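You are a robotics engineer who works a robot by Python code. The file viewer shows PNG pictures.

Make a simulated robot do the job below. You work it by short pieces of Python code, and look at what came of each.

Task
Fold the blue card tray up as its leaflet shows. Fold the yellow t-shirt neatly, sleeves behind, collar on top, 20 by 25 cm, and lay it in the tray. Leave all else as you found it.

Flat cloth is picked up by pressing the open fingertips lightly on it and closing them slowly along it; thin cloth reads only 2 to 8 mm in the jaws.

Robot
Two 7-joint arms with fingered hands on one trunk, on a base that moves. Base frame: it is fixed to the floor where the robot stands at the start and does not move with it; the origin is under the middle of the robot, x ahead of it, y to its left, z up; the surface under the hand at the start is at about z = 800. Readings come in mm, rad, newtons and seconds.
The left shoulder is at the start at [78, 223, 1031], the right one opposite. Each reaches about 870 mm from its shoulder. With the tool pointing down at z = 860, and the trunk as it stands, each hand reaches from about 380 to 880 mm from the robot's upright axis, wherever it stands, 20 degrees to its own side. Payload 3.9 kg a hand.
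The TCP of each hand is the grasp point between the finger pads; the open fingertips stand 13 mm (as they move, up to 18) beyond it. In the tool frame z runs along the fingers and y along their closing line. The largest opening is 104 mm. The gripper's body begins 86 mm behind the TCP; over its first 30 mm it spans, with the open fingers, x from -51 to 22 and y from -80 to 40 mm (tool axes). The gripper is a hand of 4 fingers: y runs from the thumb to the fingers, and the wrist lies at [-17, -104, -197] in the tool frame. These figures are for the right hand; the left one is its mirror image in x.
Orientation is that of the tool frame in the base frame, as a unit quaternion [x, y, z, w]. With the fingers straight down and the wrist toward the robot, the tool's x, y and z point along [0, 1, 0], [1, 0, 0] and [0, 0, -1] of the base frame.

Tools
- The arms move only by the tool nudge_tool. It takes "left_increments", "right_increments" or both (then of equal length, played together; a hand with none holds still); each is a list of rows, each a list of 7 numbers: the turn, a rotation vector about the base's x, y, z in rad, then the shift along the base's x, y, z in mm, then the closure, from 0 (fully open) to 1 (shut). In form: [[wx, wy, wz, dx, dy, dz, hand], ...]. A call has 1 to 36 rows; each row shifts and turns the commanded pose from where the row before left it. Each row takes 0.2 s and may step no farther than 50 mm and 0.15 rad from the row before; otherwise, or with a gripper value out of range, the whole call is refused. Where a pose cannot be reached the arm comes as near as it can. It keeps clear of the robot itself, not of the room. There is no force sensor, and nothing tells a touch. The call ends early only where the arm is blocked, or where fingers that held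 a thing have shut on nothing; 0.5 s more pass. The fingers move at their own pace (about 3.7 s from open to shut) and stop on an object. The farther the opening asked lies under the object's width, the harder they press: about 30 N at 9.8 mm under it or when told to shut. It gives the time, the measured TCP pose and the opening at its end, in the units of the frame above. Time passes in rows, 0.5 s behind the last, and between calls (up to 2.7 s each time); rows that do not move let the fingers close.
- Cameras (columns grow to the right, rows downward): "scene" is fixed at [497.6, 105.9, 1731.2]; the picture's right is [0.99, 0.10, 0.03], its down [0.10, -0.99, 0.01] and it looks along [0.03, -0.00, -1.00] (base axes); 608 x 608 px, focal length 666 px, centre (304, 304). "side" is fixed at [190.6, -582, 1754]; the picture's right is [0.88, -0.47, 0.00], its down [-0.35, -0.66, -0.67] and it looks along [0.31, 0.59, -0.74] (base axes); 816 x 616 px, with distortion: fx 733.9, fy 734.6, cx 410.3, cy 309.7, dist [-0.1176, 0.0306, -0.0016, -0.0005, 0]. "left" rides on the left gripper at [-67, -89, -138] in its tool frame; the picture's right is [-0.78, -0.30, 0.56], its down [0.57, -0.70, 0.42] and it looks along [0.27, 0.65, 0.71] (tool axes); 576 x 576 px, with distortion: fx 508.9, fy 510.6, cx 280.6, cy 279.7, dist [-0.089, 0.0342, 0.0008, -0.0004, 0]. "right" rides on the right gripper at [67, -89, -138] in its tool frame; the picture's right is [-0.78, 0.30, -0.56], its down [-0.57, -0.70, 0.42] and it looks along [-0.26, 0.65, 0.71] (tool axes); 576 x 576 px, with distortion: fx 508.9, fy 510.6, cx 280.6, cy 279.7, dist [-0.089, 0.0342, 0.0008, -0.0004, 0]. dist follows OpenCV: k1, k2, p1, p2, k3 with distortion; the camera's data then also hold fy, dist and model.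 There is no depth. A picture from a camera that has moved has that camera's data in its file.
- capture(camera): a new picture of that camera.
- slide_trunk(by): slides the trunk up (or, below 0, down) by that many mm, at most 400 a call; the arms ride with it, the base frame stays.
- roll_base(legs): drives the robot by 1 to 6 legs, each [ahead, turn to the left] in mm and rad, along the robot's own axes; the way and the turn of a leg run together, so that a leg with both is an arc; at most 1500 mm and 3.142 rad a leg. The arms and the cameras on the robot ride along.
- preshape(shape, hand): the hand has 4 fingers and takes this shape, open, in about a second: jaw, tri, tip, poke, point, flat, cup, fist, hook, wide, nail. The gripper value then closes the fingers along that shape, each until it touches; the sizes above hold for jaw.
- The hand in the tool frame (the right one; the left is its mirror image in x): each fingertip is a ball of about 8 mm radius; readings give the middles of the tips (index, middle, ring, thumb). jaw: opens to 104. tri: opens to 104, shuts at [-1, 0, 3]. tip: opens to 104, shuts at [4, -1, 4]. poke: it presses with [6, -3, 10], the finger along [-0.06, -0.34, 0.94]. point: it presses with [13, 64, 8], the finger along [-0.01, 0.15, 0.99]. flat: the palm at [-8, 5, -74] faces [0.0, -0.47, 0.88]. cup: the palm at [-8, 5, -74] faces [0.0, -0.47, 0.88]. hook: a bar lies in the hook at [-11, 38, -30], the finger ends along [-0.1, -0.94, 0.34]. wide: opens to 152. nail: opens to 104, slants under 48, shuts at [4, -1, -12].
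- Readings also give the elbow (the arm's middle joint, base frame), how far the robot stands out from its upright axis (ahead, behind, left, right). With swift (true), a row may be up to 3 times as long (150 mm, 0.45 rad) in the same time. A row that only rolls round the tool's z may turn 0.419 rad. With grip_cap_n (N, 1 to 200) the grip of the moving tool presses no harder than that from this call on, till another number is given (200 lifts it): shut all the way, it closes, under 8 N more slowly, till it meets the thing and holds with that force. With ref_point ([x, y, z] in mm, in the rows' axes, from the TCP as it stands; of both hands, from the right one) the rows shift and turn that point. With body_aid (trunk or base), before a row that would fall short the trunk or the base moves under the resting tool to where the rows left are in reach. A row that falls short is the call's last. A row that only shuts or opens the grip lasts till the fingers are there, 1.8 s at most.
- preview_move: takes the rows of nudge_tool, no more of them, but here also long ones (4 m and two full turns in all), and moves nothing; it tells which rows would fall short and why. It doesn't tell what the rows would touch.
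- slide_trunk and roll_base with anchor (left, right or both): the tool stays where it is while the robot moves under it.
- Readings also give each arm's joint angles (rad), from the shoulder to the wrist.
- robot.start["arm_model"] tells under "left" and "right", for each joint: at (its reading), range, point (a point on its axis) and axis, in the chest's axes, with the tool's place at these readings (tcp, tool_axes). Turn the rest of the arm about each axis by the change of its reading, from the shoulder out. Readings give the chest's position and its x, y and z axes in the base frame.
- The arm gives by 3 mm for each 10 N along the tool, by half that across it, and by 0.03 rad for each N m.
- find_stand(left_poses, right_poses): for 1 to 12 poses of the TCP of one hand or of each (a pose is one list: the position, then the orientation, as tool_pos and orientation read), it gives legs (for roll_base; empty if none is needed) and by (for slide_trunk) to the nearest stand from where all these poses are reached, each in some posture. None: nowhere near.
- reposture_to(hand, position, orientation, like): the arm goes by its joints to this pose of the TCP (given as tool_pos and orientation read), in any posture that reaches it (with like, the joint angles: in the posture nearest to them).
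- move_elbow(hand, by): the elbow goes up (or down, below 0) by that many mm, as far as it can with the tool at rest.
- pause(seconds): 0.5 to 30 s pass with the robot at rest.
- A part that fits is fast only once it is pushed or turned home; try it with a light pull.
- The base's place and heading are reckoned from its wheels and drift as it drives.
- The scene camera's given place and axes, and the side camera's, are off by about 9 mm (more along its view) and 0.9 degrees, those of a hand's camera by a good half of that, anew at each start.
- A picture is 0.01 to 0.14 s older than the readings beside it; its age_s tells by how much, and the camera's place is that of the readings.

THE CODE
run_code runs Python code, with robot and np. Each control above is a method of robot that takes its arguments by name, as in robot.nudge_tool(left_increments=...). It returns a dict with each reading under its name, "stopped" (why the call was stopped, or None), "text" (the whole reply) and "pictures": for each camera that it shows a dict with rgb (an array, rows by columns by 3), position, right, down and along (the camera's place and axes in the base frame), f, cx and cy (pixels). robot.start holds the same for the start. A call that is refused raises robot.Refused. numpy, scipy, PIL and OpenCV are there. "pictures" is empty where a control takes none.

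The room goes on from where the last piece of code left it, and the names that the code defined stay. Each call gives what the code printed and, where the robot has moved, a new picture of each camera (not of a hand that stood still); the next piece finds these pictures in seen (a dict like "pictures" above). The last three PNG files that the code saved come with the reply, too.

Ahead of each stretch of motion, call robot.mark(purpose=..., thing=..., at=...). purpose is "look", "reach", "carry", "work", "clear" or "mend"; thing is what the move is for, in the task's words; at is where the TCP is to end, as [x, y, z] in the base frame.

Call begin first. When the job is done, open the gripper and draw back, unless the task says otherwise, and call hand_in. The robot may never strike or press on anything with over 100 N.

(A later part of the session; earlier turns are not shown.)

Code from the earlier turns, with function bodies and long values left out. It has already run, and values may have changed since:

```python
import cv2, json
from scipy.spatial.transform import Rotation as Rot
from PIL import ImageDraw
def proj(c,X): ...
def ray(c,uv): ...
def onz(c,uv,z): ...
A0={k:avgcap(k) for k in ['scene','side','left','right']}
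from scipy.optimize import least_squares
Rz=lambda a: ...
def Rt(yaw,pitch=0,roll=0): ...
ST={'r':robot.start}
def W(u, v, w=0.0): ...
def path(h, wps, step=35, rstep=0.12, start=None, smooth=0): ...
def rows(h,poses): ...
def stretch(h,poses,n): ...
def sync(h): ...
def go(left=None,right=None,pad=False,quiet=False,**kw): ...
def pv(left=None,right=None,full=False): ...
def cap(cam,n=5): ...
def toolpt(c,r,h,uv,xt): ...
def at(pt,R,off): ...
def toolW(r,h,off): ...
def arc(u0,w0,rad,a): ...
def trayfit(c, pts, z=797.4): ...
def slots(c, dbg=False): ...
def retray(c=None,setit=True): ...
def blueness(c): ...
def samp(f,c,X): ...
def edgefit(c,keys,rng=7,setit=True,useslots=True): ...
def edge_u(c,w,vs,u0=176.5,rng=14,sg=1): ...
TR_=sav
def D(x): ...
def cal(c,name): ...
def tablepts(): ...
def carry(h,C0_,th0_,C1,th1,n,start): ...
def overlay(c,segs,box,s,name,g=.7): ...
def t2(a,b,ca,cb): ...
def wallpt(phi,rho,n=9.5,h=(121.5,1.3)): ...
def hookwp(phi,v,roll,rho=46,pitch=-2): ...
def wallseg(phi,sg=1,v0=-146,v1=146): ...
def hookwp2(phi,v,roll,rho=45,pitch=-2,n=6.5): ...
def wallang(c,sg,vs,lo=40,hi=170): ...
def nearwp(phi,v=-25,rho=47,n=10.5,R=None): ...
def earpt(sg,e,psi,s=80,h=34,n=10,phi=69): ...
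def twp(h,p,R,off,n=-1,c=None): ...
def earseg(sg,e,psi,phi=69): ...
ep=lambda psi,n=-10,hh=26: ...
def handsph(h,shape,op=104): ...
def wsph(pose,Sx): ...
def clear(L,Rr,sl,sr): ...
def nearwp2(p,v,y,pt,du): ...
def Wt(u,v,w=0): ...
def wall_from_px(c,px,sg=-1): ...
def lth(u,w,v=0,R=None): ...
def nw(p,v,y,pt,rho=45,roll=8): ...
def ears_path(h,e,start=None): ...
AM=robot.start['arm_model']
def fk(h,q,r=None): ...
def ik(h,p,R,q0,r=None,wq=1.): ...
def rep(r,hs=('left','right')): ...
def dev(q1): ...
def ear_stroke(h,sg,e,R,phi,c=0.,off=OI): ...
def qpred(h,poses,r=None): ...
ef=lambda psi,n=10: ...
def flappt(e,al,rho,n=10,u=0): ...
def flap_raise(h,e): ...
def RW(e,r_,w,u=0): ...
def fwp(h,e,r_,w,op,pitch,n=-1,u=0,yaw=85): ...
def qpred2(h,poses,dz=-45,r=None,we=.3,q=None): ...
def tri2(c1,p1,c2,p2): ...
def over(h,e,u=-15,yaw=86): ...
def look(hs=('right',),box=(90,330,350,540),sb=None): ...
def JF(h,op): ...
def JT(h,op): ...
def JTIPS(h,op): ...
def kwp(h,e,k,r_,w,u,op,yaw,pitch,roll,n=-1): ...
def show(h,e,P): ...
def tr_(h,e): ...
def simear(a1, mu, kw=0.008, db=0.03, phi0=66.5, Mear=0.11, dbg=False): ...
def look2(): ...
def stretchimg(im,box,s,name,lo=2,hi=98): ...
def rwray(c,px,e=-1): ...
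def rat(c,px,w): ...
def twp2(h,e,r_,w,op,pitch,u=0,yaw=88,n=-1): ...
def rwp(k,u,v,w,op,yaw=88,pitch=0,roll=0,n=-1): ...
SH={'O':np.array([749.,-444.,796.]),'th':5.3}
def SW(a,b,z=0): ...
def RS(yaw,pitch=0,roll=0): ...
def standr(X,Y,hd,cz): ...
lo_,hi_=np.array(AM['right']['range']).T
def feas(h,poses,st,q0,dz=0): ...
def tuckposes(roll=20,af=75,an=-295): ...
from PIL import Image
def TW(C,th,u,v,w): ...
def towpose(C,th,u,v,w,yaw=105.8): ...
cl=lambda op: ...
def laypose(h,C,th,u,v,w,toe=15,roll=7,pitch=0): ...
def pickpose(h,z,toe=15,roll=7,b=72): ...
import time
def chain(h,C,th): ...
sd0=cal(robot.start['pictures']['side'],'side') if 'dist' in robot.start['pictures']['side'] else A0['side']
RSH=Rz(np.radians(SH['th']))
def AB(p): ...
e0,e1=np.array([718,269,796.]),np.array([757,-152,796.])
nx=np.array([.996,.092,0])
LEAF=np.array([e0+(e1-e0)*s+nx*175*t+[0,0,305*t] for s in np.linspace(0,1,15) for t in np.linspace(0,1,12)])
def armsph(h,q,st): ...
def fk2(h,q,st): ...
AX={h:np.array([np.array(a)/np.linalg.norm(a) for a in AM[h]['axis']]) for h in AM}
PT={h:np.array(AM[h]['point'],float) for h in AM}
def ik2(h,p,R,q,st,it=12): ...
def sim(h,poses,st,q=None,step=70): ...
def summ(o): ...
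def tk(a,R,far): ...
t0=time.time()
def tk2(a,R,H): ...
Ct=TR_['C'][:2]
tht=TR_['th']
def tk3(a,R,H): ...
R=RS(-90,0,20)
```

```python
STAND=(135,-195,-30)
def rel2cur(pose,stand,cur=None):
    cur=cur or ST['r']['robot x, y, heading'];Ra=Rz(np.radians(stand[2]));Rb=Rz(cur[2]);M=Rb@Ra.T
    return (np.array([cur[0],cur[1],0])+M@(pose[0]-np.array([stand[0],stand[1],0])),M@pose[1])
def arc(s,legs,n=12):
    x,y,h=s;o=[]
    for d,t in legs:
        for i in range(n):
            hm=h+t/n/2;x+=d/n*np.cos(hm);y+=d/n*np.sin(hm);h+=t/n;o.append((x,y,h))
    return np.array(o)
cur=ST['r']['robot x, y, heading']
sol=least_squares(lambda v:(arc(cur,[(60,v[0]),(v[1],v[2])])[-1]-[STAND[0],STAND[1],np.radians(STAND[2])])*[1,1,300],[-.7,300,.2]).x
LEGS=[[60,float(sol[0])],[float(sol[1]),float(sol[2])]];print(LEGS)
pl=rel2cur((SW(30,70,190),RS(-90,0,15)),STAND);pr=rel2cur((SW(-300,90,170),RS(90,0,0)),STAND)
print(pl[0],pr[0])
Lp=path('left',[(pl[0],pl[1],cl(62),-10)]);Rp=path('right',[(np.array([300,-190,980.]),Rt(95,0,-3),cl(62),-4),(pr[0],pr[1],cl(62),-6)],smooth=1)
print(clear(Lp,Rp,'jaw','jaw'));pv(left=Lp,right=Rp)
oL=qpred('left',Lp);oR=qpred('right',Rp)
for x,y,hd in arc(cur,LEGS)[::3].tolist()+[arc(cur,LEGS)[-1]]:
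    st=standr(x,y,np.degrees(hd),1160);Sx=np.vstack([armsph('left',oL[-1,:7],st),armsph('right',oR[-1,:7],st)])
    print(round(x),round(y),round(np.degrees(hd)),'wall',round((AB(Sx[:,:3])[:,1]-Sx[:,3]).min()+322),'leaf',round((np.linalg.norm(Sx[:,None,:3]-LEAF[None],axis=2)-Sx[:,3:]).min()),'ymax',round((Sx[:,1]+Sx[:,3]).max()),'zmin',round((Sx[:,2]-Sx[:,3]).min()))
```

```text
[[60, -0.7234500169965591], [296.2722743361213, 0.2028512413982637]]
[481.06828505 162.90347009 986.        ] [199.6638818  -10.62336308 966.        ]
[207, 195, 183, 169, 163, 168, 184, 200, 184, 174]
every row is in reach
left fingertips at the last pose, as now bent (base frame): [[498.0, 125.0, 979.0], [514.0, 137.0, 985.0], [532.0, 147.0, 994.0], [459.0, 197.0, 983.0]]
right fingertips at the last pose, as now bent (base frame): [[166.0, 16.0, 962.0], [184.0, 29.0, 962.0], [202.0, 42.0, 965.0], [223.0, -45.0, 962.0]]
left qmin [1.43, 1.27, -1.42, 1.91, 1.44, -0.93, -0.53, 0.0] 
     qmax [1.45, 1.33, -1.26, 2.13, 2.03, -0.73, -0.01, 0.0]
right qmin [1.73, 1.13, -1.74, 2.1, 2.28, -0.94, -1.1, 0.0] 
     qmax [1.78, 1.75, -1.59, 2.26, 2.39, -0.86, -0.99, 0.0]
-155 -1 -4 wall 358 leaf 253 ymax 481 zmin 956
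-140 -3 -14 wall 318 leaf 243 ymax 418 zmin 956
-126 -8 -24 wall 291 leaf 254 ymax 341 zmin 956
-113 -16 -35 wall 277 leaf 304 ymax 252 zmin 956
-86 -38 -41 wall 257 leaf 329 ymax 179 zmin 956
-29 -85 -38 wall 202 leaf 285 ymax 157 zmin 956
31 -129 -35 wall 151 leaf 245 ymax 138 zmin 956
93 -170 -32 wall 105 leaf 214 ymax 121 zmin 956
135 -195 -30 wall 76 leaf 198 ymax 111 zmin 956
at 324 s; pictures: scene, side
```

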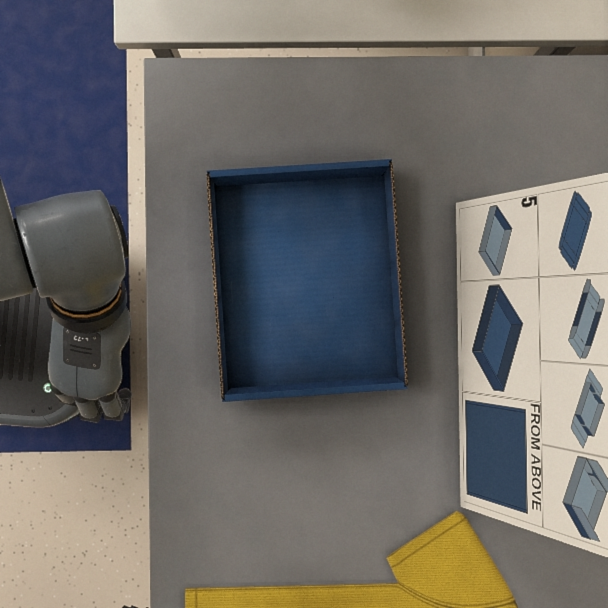

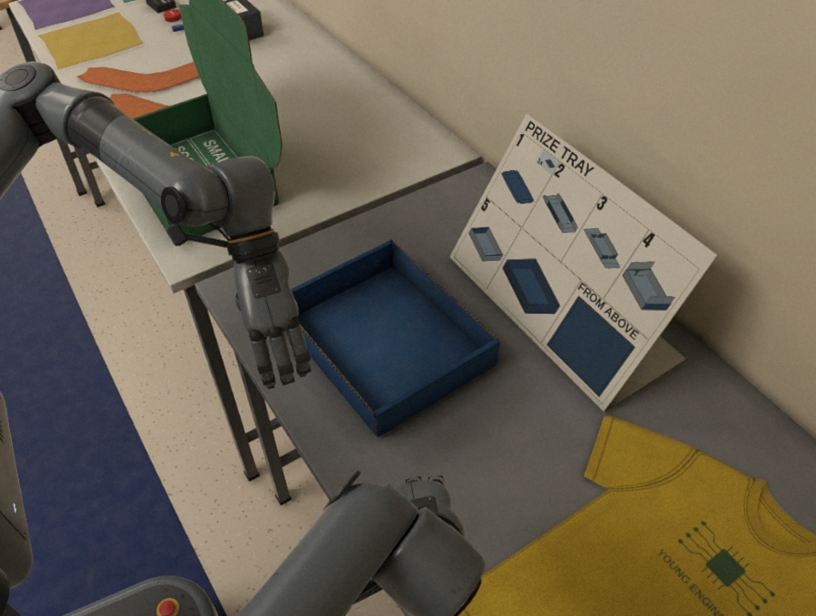

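```python
robot.mark(purpose='reach',thing='yellow t-shirt',at=[float(x) for x in SW(30,70,190)])
r=go(left=Lp,right=Rp)
pre={k:cap(k) for k in('scene','side','left','right')};preR=ST['r']
r=robot.roll_base(legs=LEGS);ST['r']=r;sync('left');sync('right');print(r['text'])
```

```text
left [482.0, 163.3, 986.4] err [0.9 0.4 0.4] [-0.004 -0.002 -0.003] open 62.5 q [1.44, 1.29, -1.44, 1.91, 1.44, -0.72, -0.02] elbow [113.0, 437.8, 1224.9]
right [198.8, -11.3, 965.1] err [-0.9 -0.7 -0.9] [0.002 0.001 0.001] open 61.4 q [1.8, 1.13, -1.62, 2.24, 2.4, -0.87, -1.08] elbow [139.9, -387.0, 1287.8]
t 326.8 stopped None chest [-160.9, -0.6, 1160.5] []
clock: 331.2
left_tool_pos: [779.6, -374.9, 985.0]
left_orientation: [0.991, 0.043, 0.129, -0.006]
left_opening: 62.5
left_shape: jaw
left_fingertips: [[-9.8, 37.7, 3.5], [10.4, 38.6, 4.1], [33.2, 38.6, -0.6], [-0.5, -40.3, 3.2]]
left_joint angles: [1.438, 1.292, -1.435, 1.904, 1.445, -0.728, -0.019]
left_elbow: [596.0, 48.0, 1225.1]
right_tool_pos: [446.9, -385.1, 964.7]
right_orientation: [-0.046, 0.999, 0.001, -0.001]
right_opening: 61.4
right_shape: jaw
right_fingertips: [[10.0, 39.0, 4.3], [-11.0, 39.3, 3.3], [-32.7, 39.1, 0.0], [-0.4, -39.4, 3.2]]
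right_joint angles: [1.799, 1.127, -1.62, 2.243, 2.403, -0.873, -1.077]
right_elbow: [207.1, -681.0, 1288.0]
trunk travel left (down, up): [-613.0, 327.0]
robot x, y, heading: [142.2, -196.9, -0.53]
stands out: [710.0, 240.0, 510.0, 460.0]
chest position: [140.9, -196.6, 1160.4]
chest axes: [[0.8649, -0.5019, -0.0015], [0.5019, 0.8649, -0.0002], [0.0014, -0.0006, 1.0]]
at 331 s; pictures: scene, right, left, side
```

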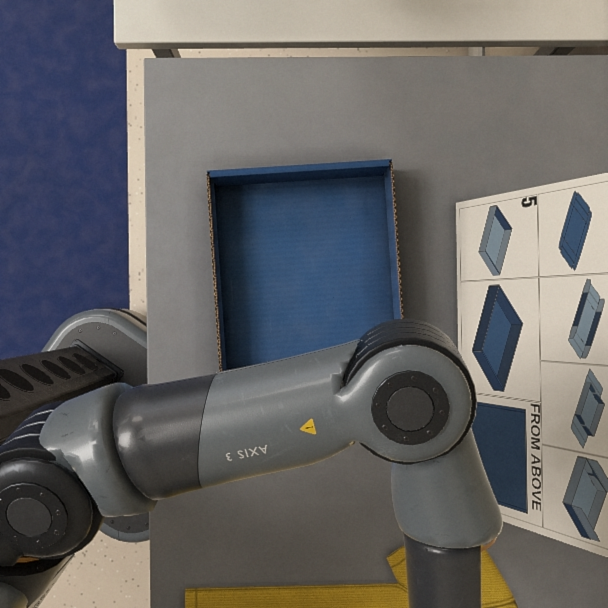

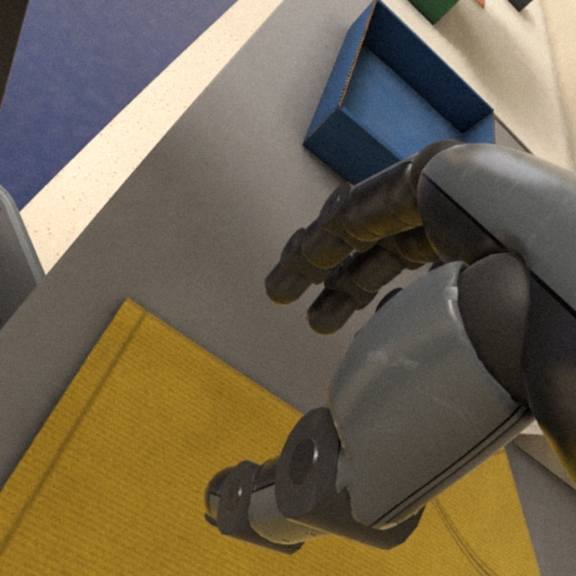

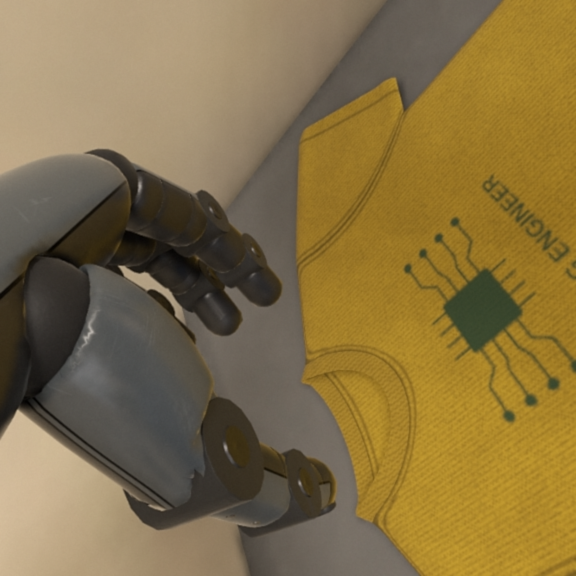

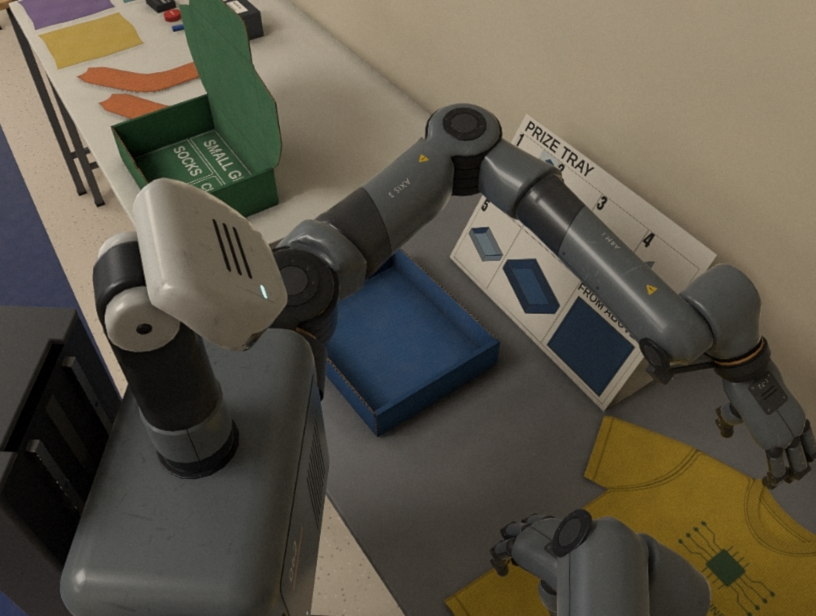

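```python
def orthoS(c,name=None,a0=-400,a1=200,b0=-330,b1=330,z=797.5,s=1.6,lines=True):
    bs=np.arange(b1,b0,-1/s);as_=np.arange(a1,a0,-1/s);B,A=np.meshgrid(bs,as_)
    P=SH['O']+np.stack([A,B,np.full_like(A,z-SH['O'][2])],-1)@RSH.T
    uv=proj(c,P).astype(np.float32);d=(P-c['position']);cosv=(d@c['along'])/np.linalg.norm(d,axis=-1)
    uv[cosv<.72]=-100
    im=cv2.remap(c['rgb'],uv[...,0],uv[...,1],cv2.INTER_CUBIC)
    I=Image.fromarray(im);Dr=ImageDraw.Draw(I)
    if lines:
        for a in range(int(np.ceil(a0/50)*50),int(a1),50):
            Dr.text((2,(a1-a)*s-5),str(a),fill=(255,0,0))
            for b in range(int(np.ceil(b0/50)*50),int(b1),50): Dr.ellipse([(b1-b)*s-1.5,(a1-a)*s-1.5,(b1-b)*s+1.5,(a1-a)*s+1.5],fill=(255,0,0))
        for b in range(int(np.ceil(b0/50)*50),int(b1),50): Dr.text(((b1-b)*s-8,2),str(b),fill=(255,0,0))
    if name: I.save(name)
    return np.array(I)
l=cap('left');rr=cap('right');s=cap('side');c=cap('scene')
orthoS(l,'ol.png');orthoS(rr,'or.png');orthoS(s,'os.png')
Image.fromarray(l['rgb']).resize((1152,1152),Image.BICUBIC).save('l.png')
print('L', {k:AB(onz(l,[v],797.5))[0,:2].round().tolist() for k,v in dict(chip=(484,310),tipR=(303,130),lowR=(394,77),pit=(405,111),collarR=(303,378),collarL=(357,515)).items()})
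print('R', {k:AB(onz(rr,[v],z))[0,:2].round().tolist() for k,(v,z) in dict(hem=((127,297),797.5),trayc=((304,144),796)).items()}, AB(W(-123,-151,0)).round())
```

```text
L {'chip': [7.0, 1.0], 'tipR': [43.0, -283.0], 'lowR': [-55.0, -224.0], 'pit': [-42.0, -183.0], 'collarR': [162.0, -57.0], 'collarL': [163.0, 60.0]}
R {'hem': [-344.0, 184.0], 'trayc': [-280.0, 457.0]} [-290.  444.    1.]
at 331 s; pictures: or.png, os.png, l.png
```

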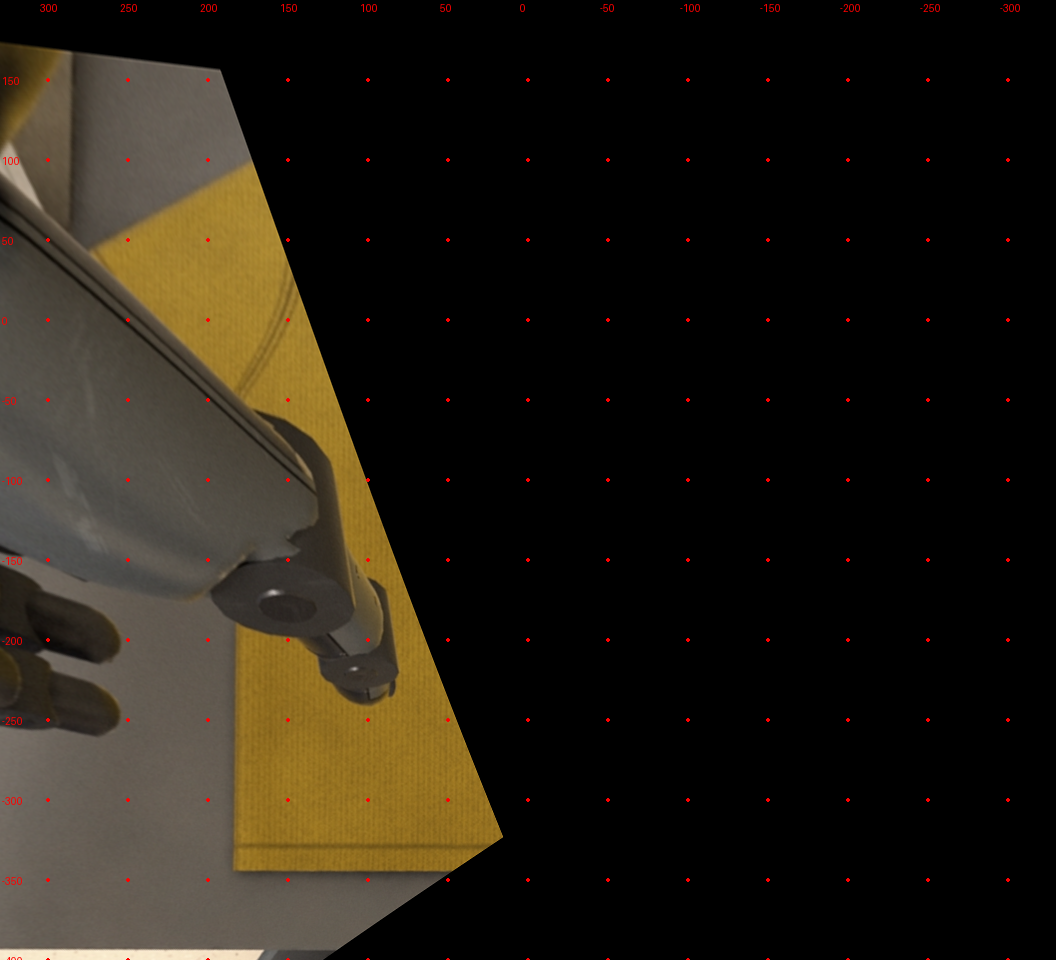

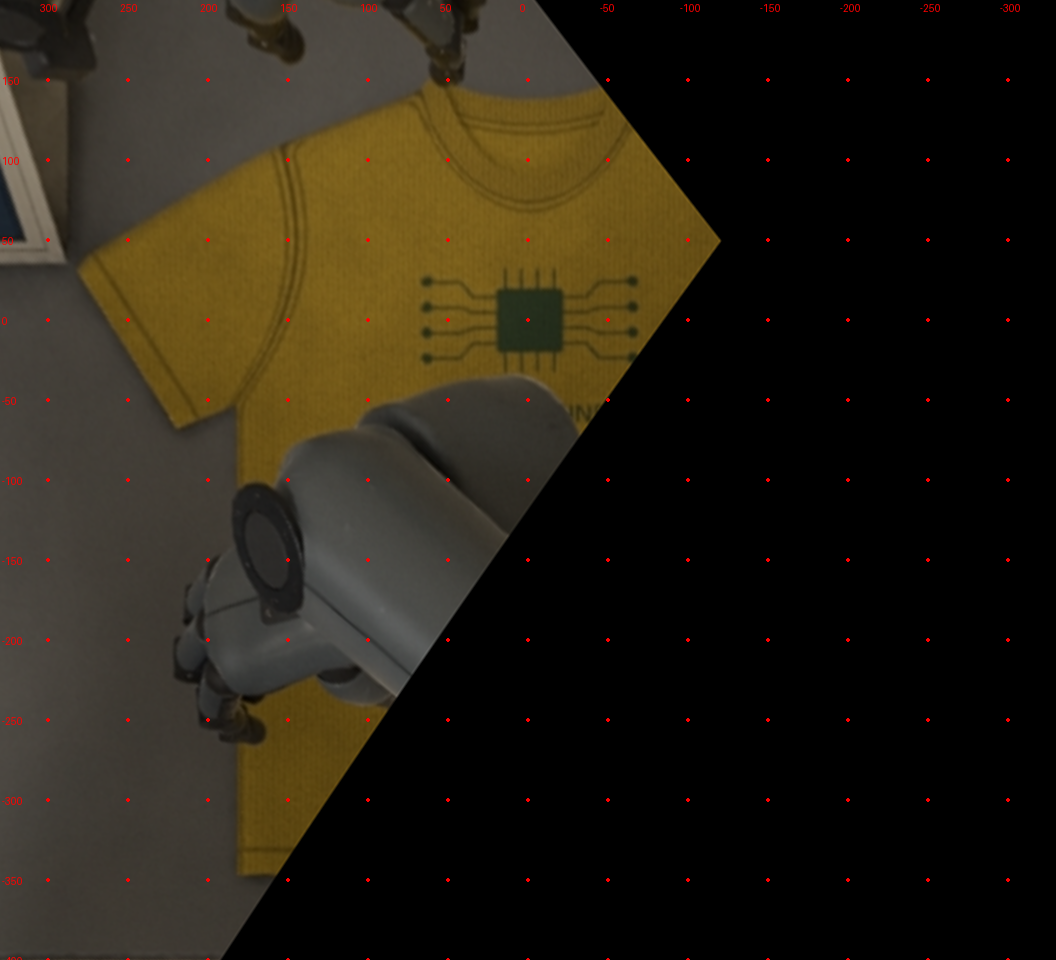

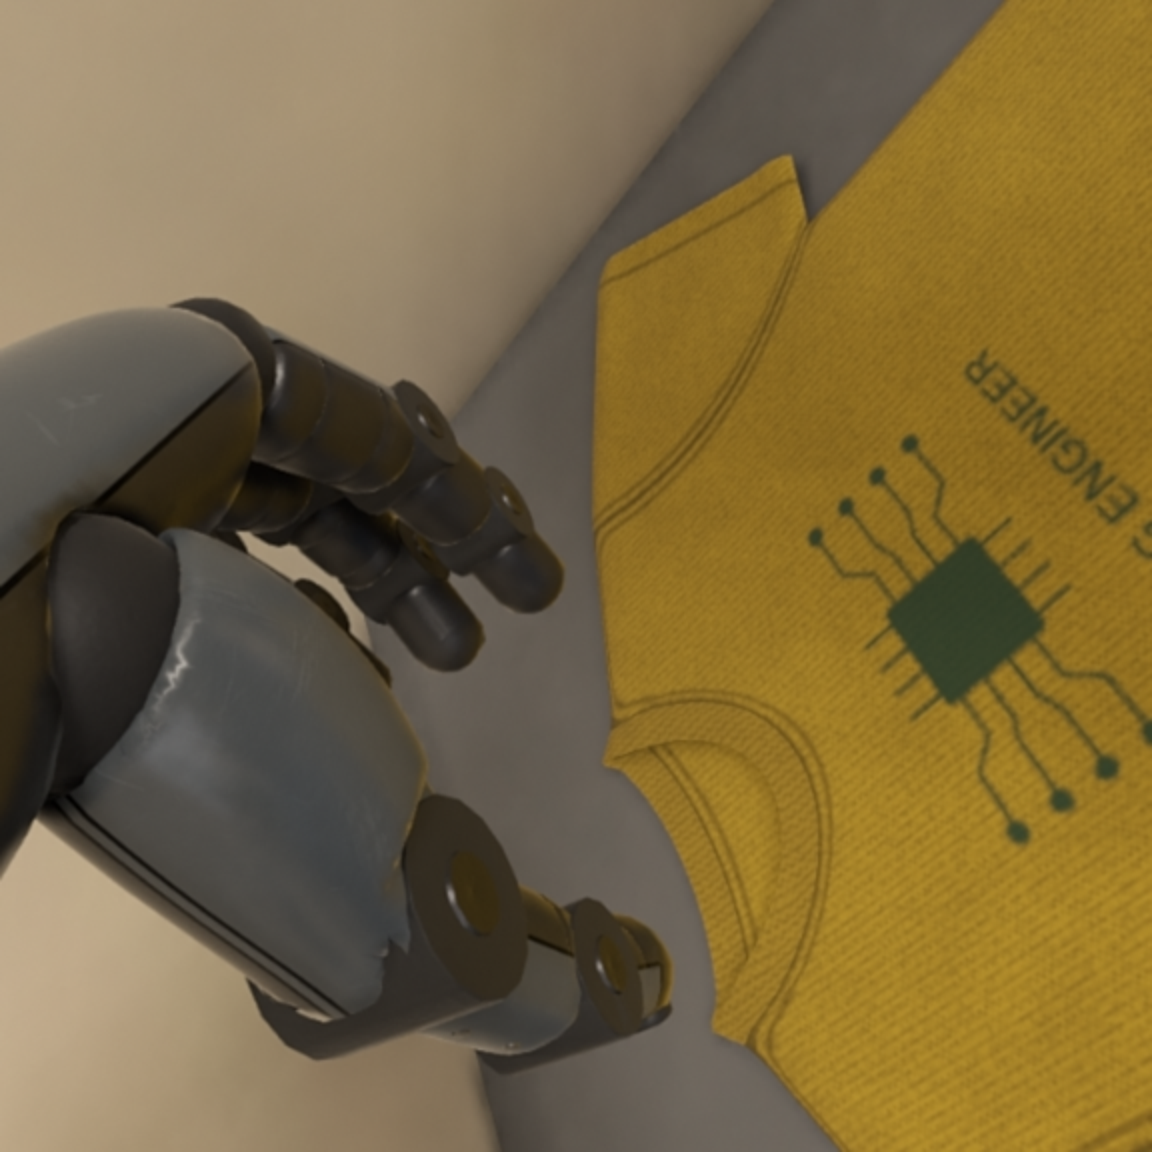

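```python
SH['O']=SH['O']+RSH@np.array([4.,0,0])
RLs=RS(-90,-1,13);RRs=RS(90,-1,0)
for h,R in(('left',RLs),('right',RRs)):
    print(h,np.round([(R@np.array(t))[2] for t in ST['r'][h+'_fingertips']],1))
RLs=RS(-90,1,13);RRs=RS(90,0.5,0)
for h,R in(('left',RLs),('right',RRs)):
    print(h,np.round([(R@np.array(t))[2] for t in ST['r'][h+'_fingertips']],1))
def tipz(r):
    for h in('left','right'):
        R=Rot.from_quat(r[h+'_orientation']).as_matrix();T=np.array(r[h+'_tool_pos'])+np.array(r[h+'_fingertips'])@R.T
        print(h,'tips abz',np.round(np.c_[AB(T)[:,:2],T[:,2]],1).tolist(),'tool',r[h+'_fingertips'])
Lp=path('left',[(SW(74,98,60),RLs,cl(58),-4),(SW(78,100,24),None,None,-2),(SW(78,100,11),None,None,-2)])
Rp=path('right',[(SW(-311,99,60),RRs,cl(58),-4),(SW(-312,100,24),None,None,-2),(SW(-312,100,11),None,None,-2)])
pv(left=Lp,right=Rp)
robot.mark(purpose='reach',thing='yellow t-shirt',at=[float(x) for x in Lp[-1][0]])
r=go(left=Lp,right=Rp);tipz(r)
```

```text
left [-5.  -1.   8.7 -3.9]
right [-3.6 -2.6  0.7 -3.9]
left [-6.3 -2.3  7.4 -2.5]
right [-4.6 -3.6 -0.3 -2.9]
every row is in reach
left fingertips at the last pose, as now bent (base frame): [[814.0, -376.0, 802.0], [835.0, -374.0, 806.0], [855.0, -373.0, 815.0], [817.0, -297.0, 806.0]]
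right fingertips at the last pose, as now bent (base frame): [[418.0, -334.0, 803.0], [439.0, -332.0, 803.0], [461.0, -330.0, 807.0], [436.0, -412.0, 805.0]]
left [820.2, -337.4, 812.7] err [-1.2 -0.5  5.7] [-0.006 -0.005 -0.001] open 58.1 q [1.19, 1.13, -1.56, 1.62, 1.4, -0.45, -0.19] elbow [605.8, 29.1, 1153.9]
right [432.1, -371.2, 811.8] err [-1.   1.7  4.8] [ 0.009 -0.009 -0.002] open 57.4 q [1.61, 0.91, -1.88, 2.19, 2.09, -0.56, -1.09] elbow [260.9, -673.0, 1223.2]
t 333.2 stopped None chest [138.0, -195.2, 1159.6] []
left tips abz [[67.8, 63.8, 806.2], [88.6, 62.4, 811.1], [108.7, 62.5, 819.7], [78.1, 137.6, 809.5]] tool [[-10.1, 35.8, 3.9], [11.3, 37.2, 3.9], [32.8, 37.0, 0.1], [0.5, -38.0, 3.9]]
right tips abz [[-323.3, 138.1, 807.7], [-301.3, 138.5, 808.8], [-280.0, 138.8, 812.1], [-313.3, 63.0, 809.8]] tool [[10.6, 36.3, 4.0], [-11.4, 36.8, 3.1], [-32.7, 37.1, 0.0], [0.4, -38.8, 2.0]]
at 333 s; pictures: scene, right, left, side
```

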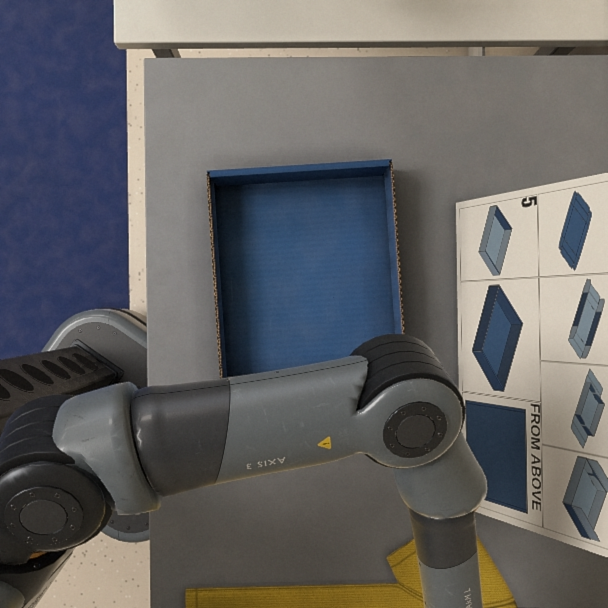

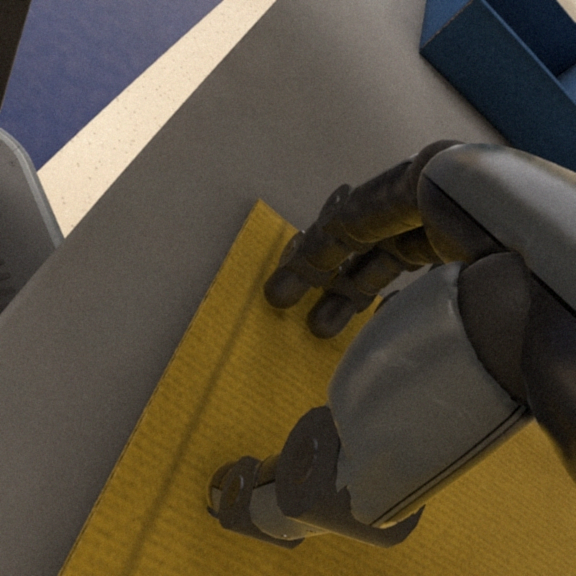

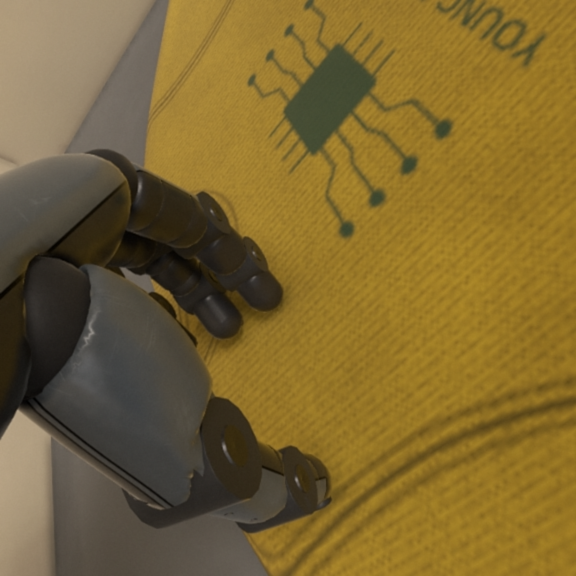

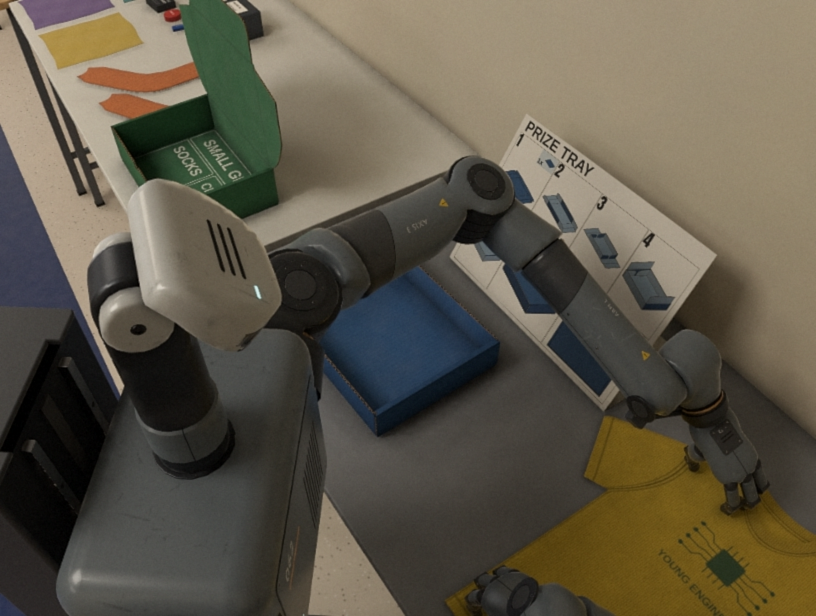

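```python
RLs=RS(-90,-2,13);RRs=RS(90,-1.5,0)
Lp=path('left',[(SW(78,100,12.5),RLs,None,-1),(None,None,1.,-14)])
Rp=path('right',[(SW(-312,100,12.5),RRs,None,-1),(None,None,1.,-14)])
robot.mark(purpose='work',thing='yellow t-shirt',at=[float(x) for x in Lp[-1][0]])
r=go(left=Lp,right=Rp);tipz(r)
```

```text
left [819.3, -336.2, 811.9] err [-2.1  0.7  3.4] [ 0.    -0.002 -0.002] open 9.2 q [1.17, 1.16, -1.55, 1.65, 1.39, -0.39, -0.19] elbow [602.9, 37.0, 1152.1]
right [432.3, -371.5, 811.0] err [-0.8  1.4  2.5] [ 0.002 -0.009 -0.005] open 15.5 q [1.58, 0.92, -1.85, 2.17, 2.12, -0.58, -1.13] elbow [256.0, -677.1, 1216.0]
t 338.4 stopped None chest [138.8, -195.3, 1159.6] []
left tips abz [[68.9, 87.9, 806.4], [87.3, 87.9, 812.2], [105.5, 92.5, 817.6], [74.5, 105.7, 811.7]] tool [[-8.2, 12.8, 4.2], [11.0, 12.9, 2.7], [30.0, 8.5, 1.4], [-1.4, -4.9, -0.3]]
right tips abz [[-320.2, 115.8, 808.8], [-302.0, 115.5, 808.8], [-282.1, 112.7, 811.1], [-313.3, 95.1, 810.4]] tool [[7.6, 14.3, 2.5], [-10.6, 14.0, 2.7], [-30.5, 11.4, 0.5], [0.6, -6.4, 0.4]]
at 338 s; pictures: scene, right, left, side
```

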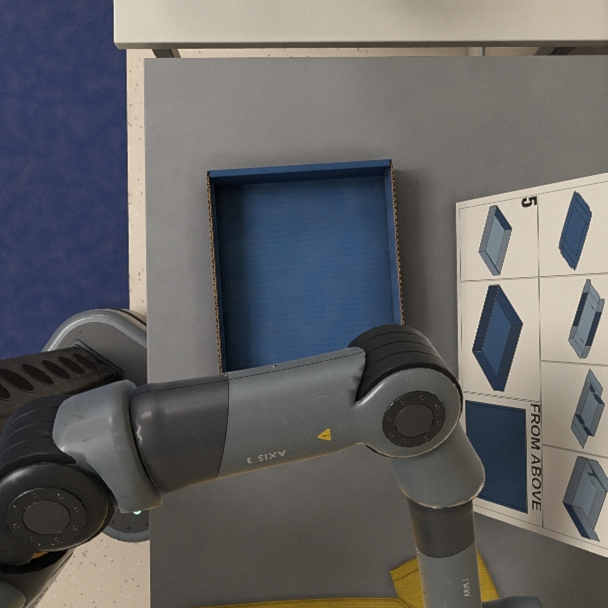

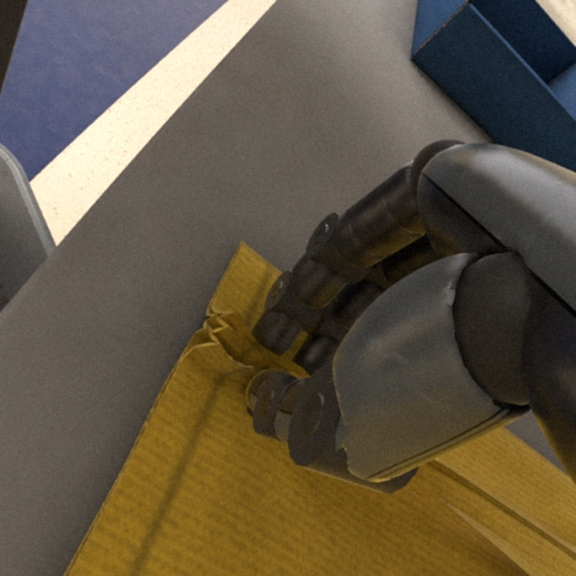

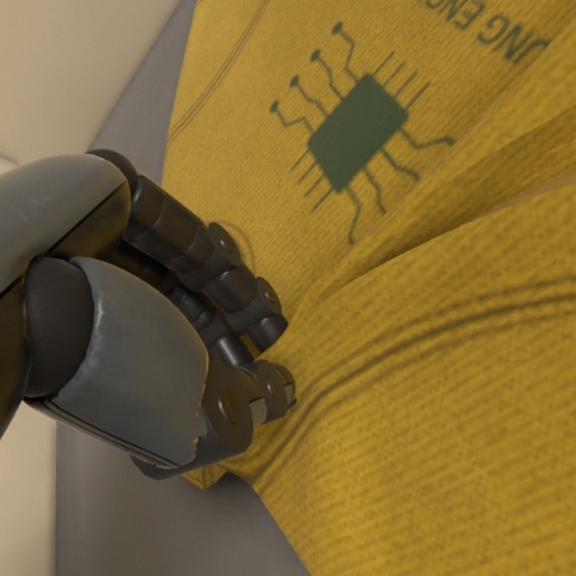

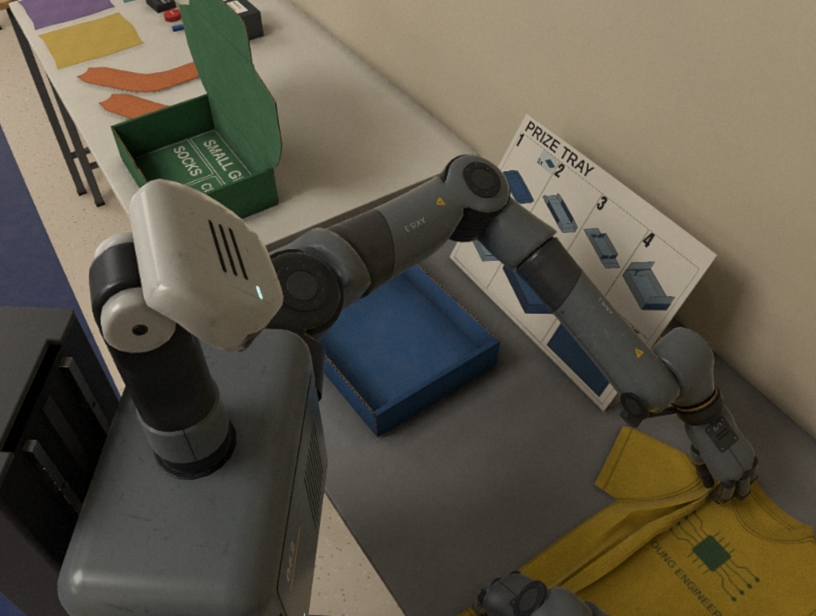

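```python
l=cap('left');rr=cap('right');s=cap('side');c=cap('scene')
x=robot.capture(camera='left');print(x['text'][:900])
def up(im,box,s): return np.array(Image.fromarray(im).crop(box).resize((int((box[2]-box[0])*s),int((box[3]-box[1])*s)),Image.BICUBIC))
def gam(im,g=.7): return (255*(im/255.)**g).astype(np.uint8)
Image.fromarray(gam(np.hstack([up(l['rgb'],(140,220,420,520),3),up(rr['rgb'],(160,210,440,510),3)]))).save('a.png')
Image.fromarray(gam(up(s['rgb'],(440,380,816,616),4))).save('b.png')
```

```text
taken
at 339 s; pictures: a.png, b.png
```

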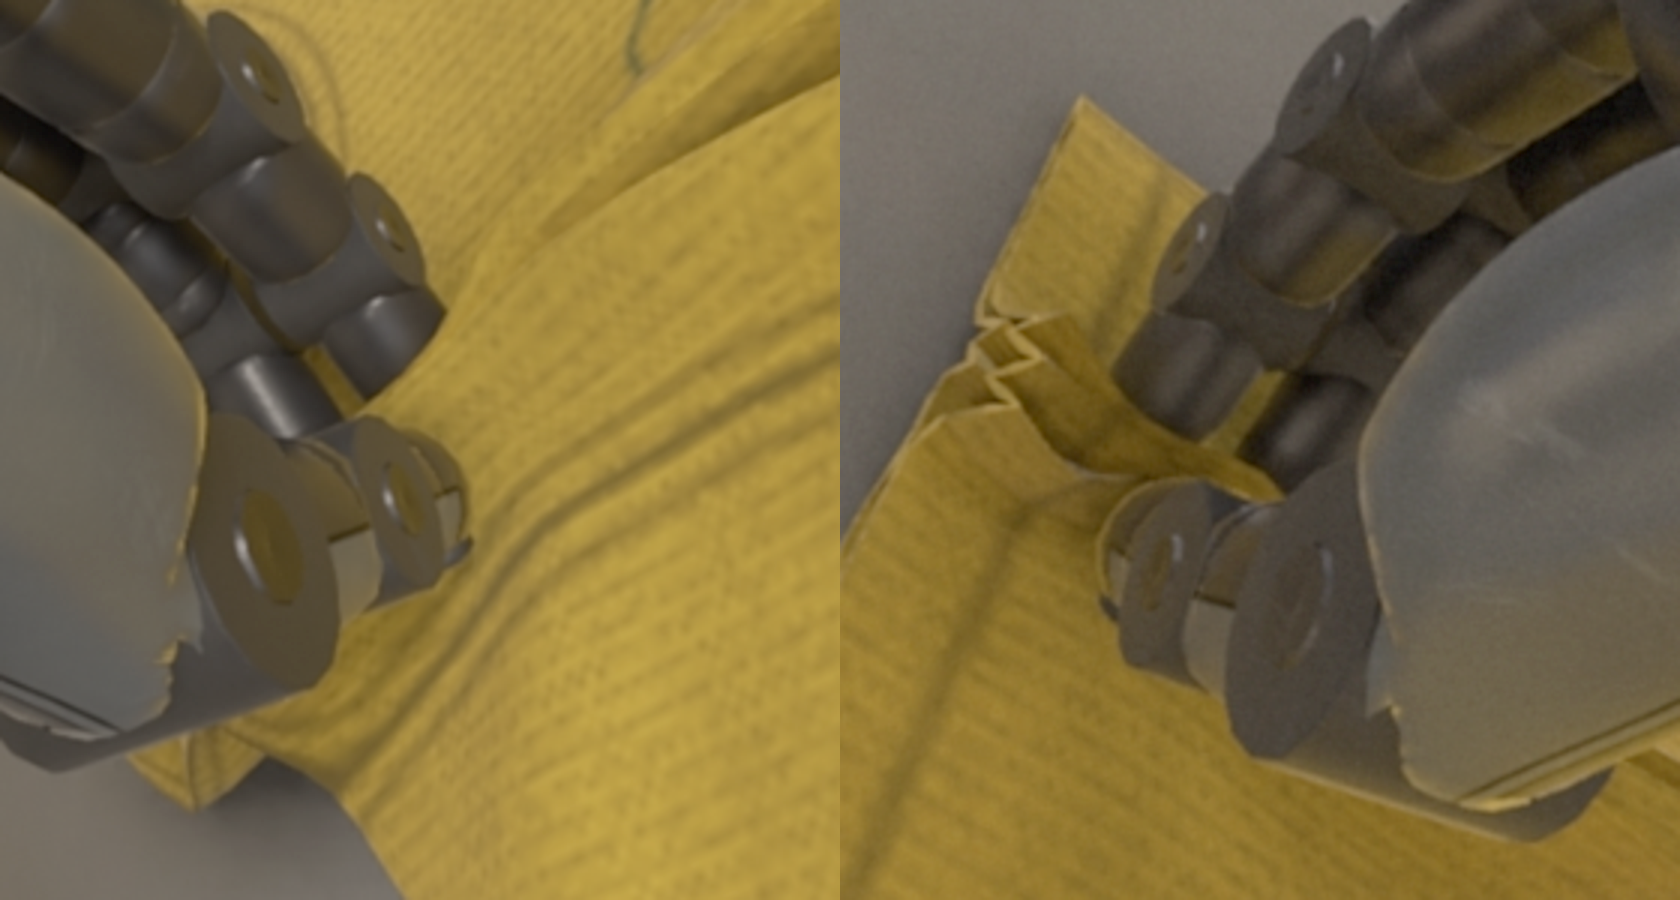

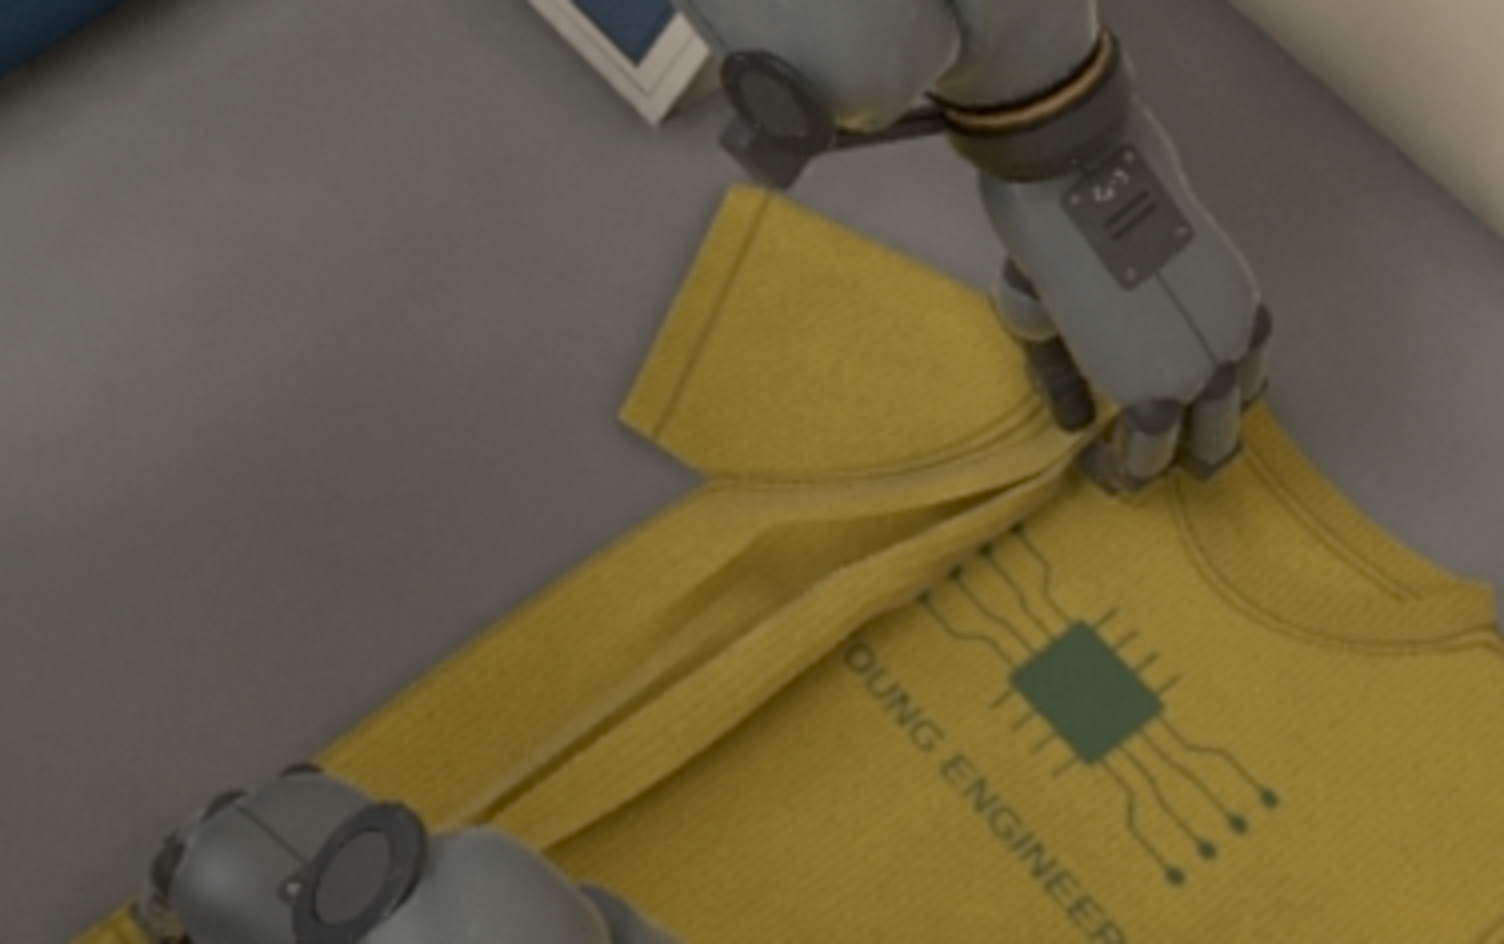

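```python
def both(pts,aL=78,aR=-312,RL=None,RR=None):
    # pts: (b,z,closure,nrows)
    return (path('left',[(SW(aL,b,z),RL,c,n) for b,z,c,n in pts]),path('right',[(SW(aR,b,z),RR,c,n) for b,z,c,n in pts]))
Lp,Rp=both([(98,22,None,-1),(85,38,None,-1),(-70,185,None,-7)])
pv(left=Lp,right=Rp)
oR=qpred('right',Rp);Sx=armsph('right',oR[-1,:7],ST['r']);print('wall',(AB(Sx[:,:3])[:,1]-Sx[:,3]).min()+322)
robot.mark(purpose='work',thing='yellow t-shirt',at=[float(x) for x in Lp[-1][0]])
r=go(left=Lp,right=Rp);tipz(r)
```

```text
every row is in reach
left fingertips at the last pose, as now bent (base frame): [[830.0, -520.0, 977.0], [848.0, -518.0, 981.0], [865.0, -510.0, 988.0], [833.0, -501.0, 982.0]]
right fingertips at the last pose, as now bent (base frame): [[438.0, -529.0, 979.0], [457.0, -526.0, 979.0], [476.0, -527.0, 982.0], [447.0, -547.0, 981.0]]
right qmin [1.58, 0.93, -1.84, 1.98, 2.14, -1.24, -1.46, 0.0] 
     qmax [1.69, 1.35, -1.6, 2.18, 2.52, -0.61, -1.14, 0.0]
wall 60.77222666251947
left [836.0, -505.3, 981.8] err [-1.1  0.8  0.8] [ 0.    -0.004  0.   ] open 6.7 q [1.5, 0.78, -1.4, 1.25, 1.59, -0.76, -0.22] elbow [614.1, -97.1, 1198.2]
right [447.6, -541.4, 981.9] err [-1.2  0.8  0.9] [-0.004  0.001 -0.002] open 11.5 q [1.68, 1.36, -1.58, 2.0, 2.51, -1.24, -1.45] elbow [140.0, -704.0, 1270.1]
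t 341.3 stopped None chest [139.8, -195.2, 1161.9] []
left tips abz [[69.9, -82.1, 976.3], [88.3, -80.6, 980.6], [106.1, -75.8, 988.1], [75.2, -64.0, 980.6]] tool [[-8.2, 12.8, 4.2], [10.7, 11.5, 4.2], [29.7, 6.9, 0.8], [-2.0, -5.1, 0.6]]
right tips abz [[-321.0, -56.4, 978.8], [-301.5, -55.9, 978.8], [-283.0, -60.5, 982.5], [-312.8, -75.2, 981.2]] tool [[7.9, 12.7, 3.4], [-11.6, 13.2, 3.4], [-30.1, 8.7, -0.4], [-0.3, -6.1, 0.6]]
at 341 s; pictures: scene, right, left, side
```

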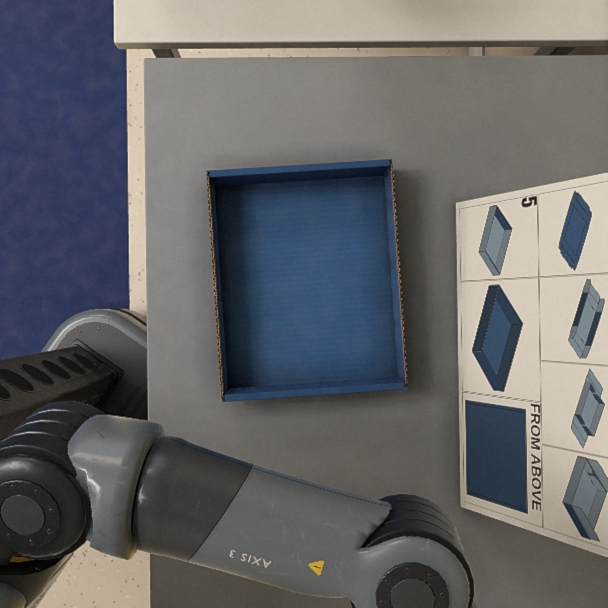

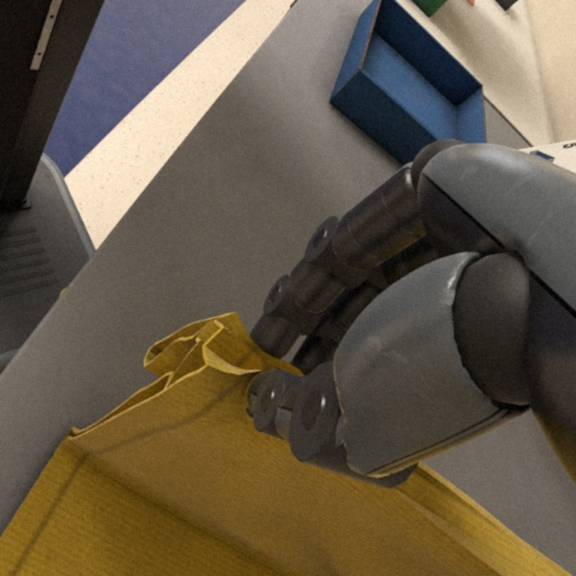

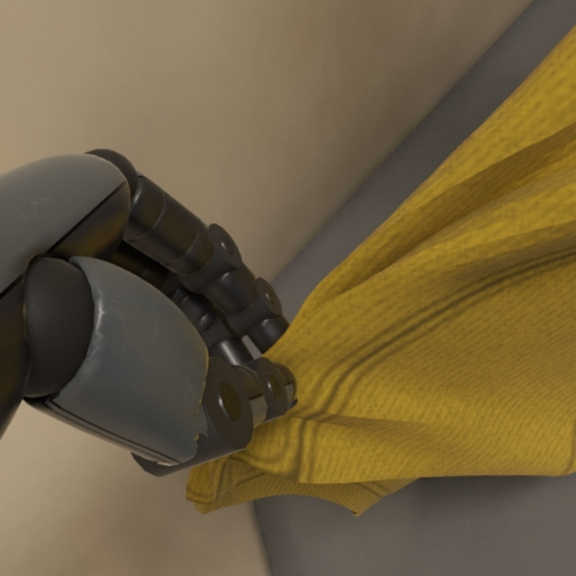

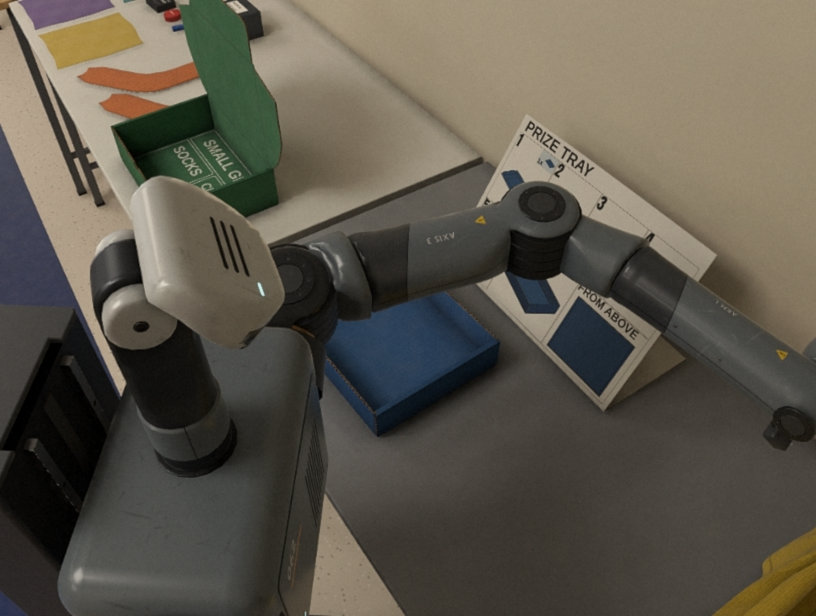

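```python
l=cap('left');rr=cap('right');s=cap('side')
Image.fromarray(gam(np.hstack([up(l['rgb'],(0,0,576,576),1.6),up(rr['rgb'],(0,0,576,576),1.6)]))).save('a.png')
Image.fromarray(gam(up(s['rgb'],(640,460,816,616),5),.6)).save('b.png')
def ona(c,px,a):
    o,d=ray(c,px);o=AB(o);d=np.atleast_2d(d)@RSH;t=(a-o[0])/d[:,0];return o+d*t[:,None]
def onb(c,px,b):
    o,d=ray(c,px);o=AB(o);d=np.atleast_2d(d)@RSH;t=(b-o[1])/d[:,1];return o+d*t[:,None]
print('foot',AB(onz(rr,[(70,436),(0,530),(280,576),(150,490)],800)).round().tolist())
for b in(-70,-55,-40): print(b,'flap corner',onb(rr,[(145,363)],b).round().tolist(),'sleeve edge',onb(l,[(575,473),(420,478),(357,515)],b).round().tolist())
print('side',onb(s,[(763,558),(717,614),(815,530)],-55).round().tolist())
```

```text
foot [[-344.0, -60.0, 4.0], [-351.0, -119.0, 4.0], [-181.0, -75.0, 4.0], [-286.0, -65.0, 4.0]]
-70 flap corner [[-351.0, -70.0, 151.0]] sleeve edge [[94.0, -70.0, -176.0], [124.0, -70.0, 20.0], [173.0, -70.0, 26.0]]
-55 flap corner [[-346.0, -55.0, 122.0]] sleeve edge [[76.0, -55.0, -102.0], [101.0, -55.0, 64.0], [142.0, -55.0, 69.0]]
-40 flap corner [[-341.0, -40.0, 93.0]] sleeve edge [[58.0, -40.0, -27.0], [78.0, -40.0, 108.0], [111.0, -40.0, 112.0]]
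side [[-247.0, -55.0, 458.0], [-220.0, -55.0, 297.0], [-64.0, -55.0, 282.0]]
at 343 s; pictures: a.png, b.png
```

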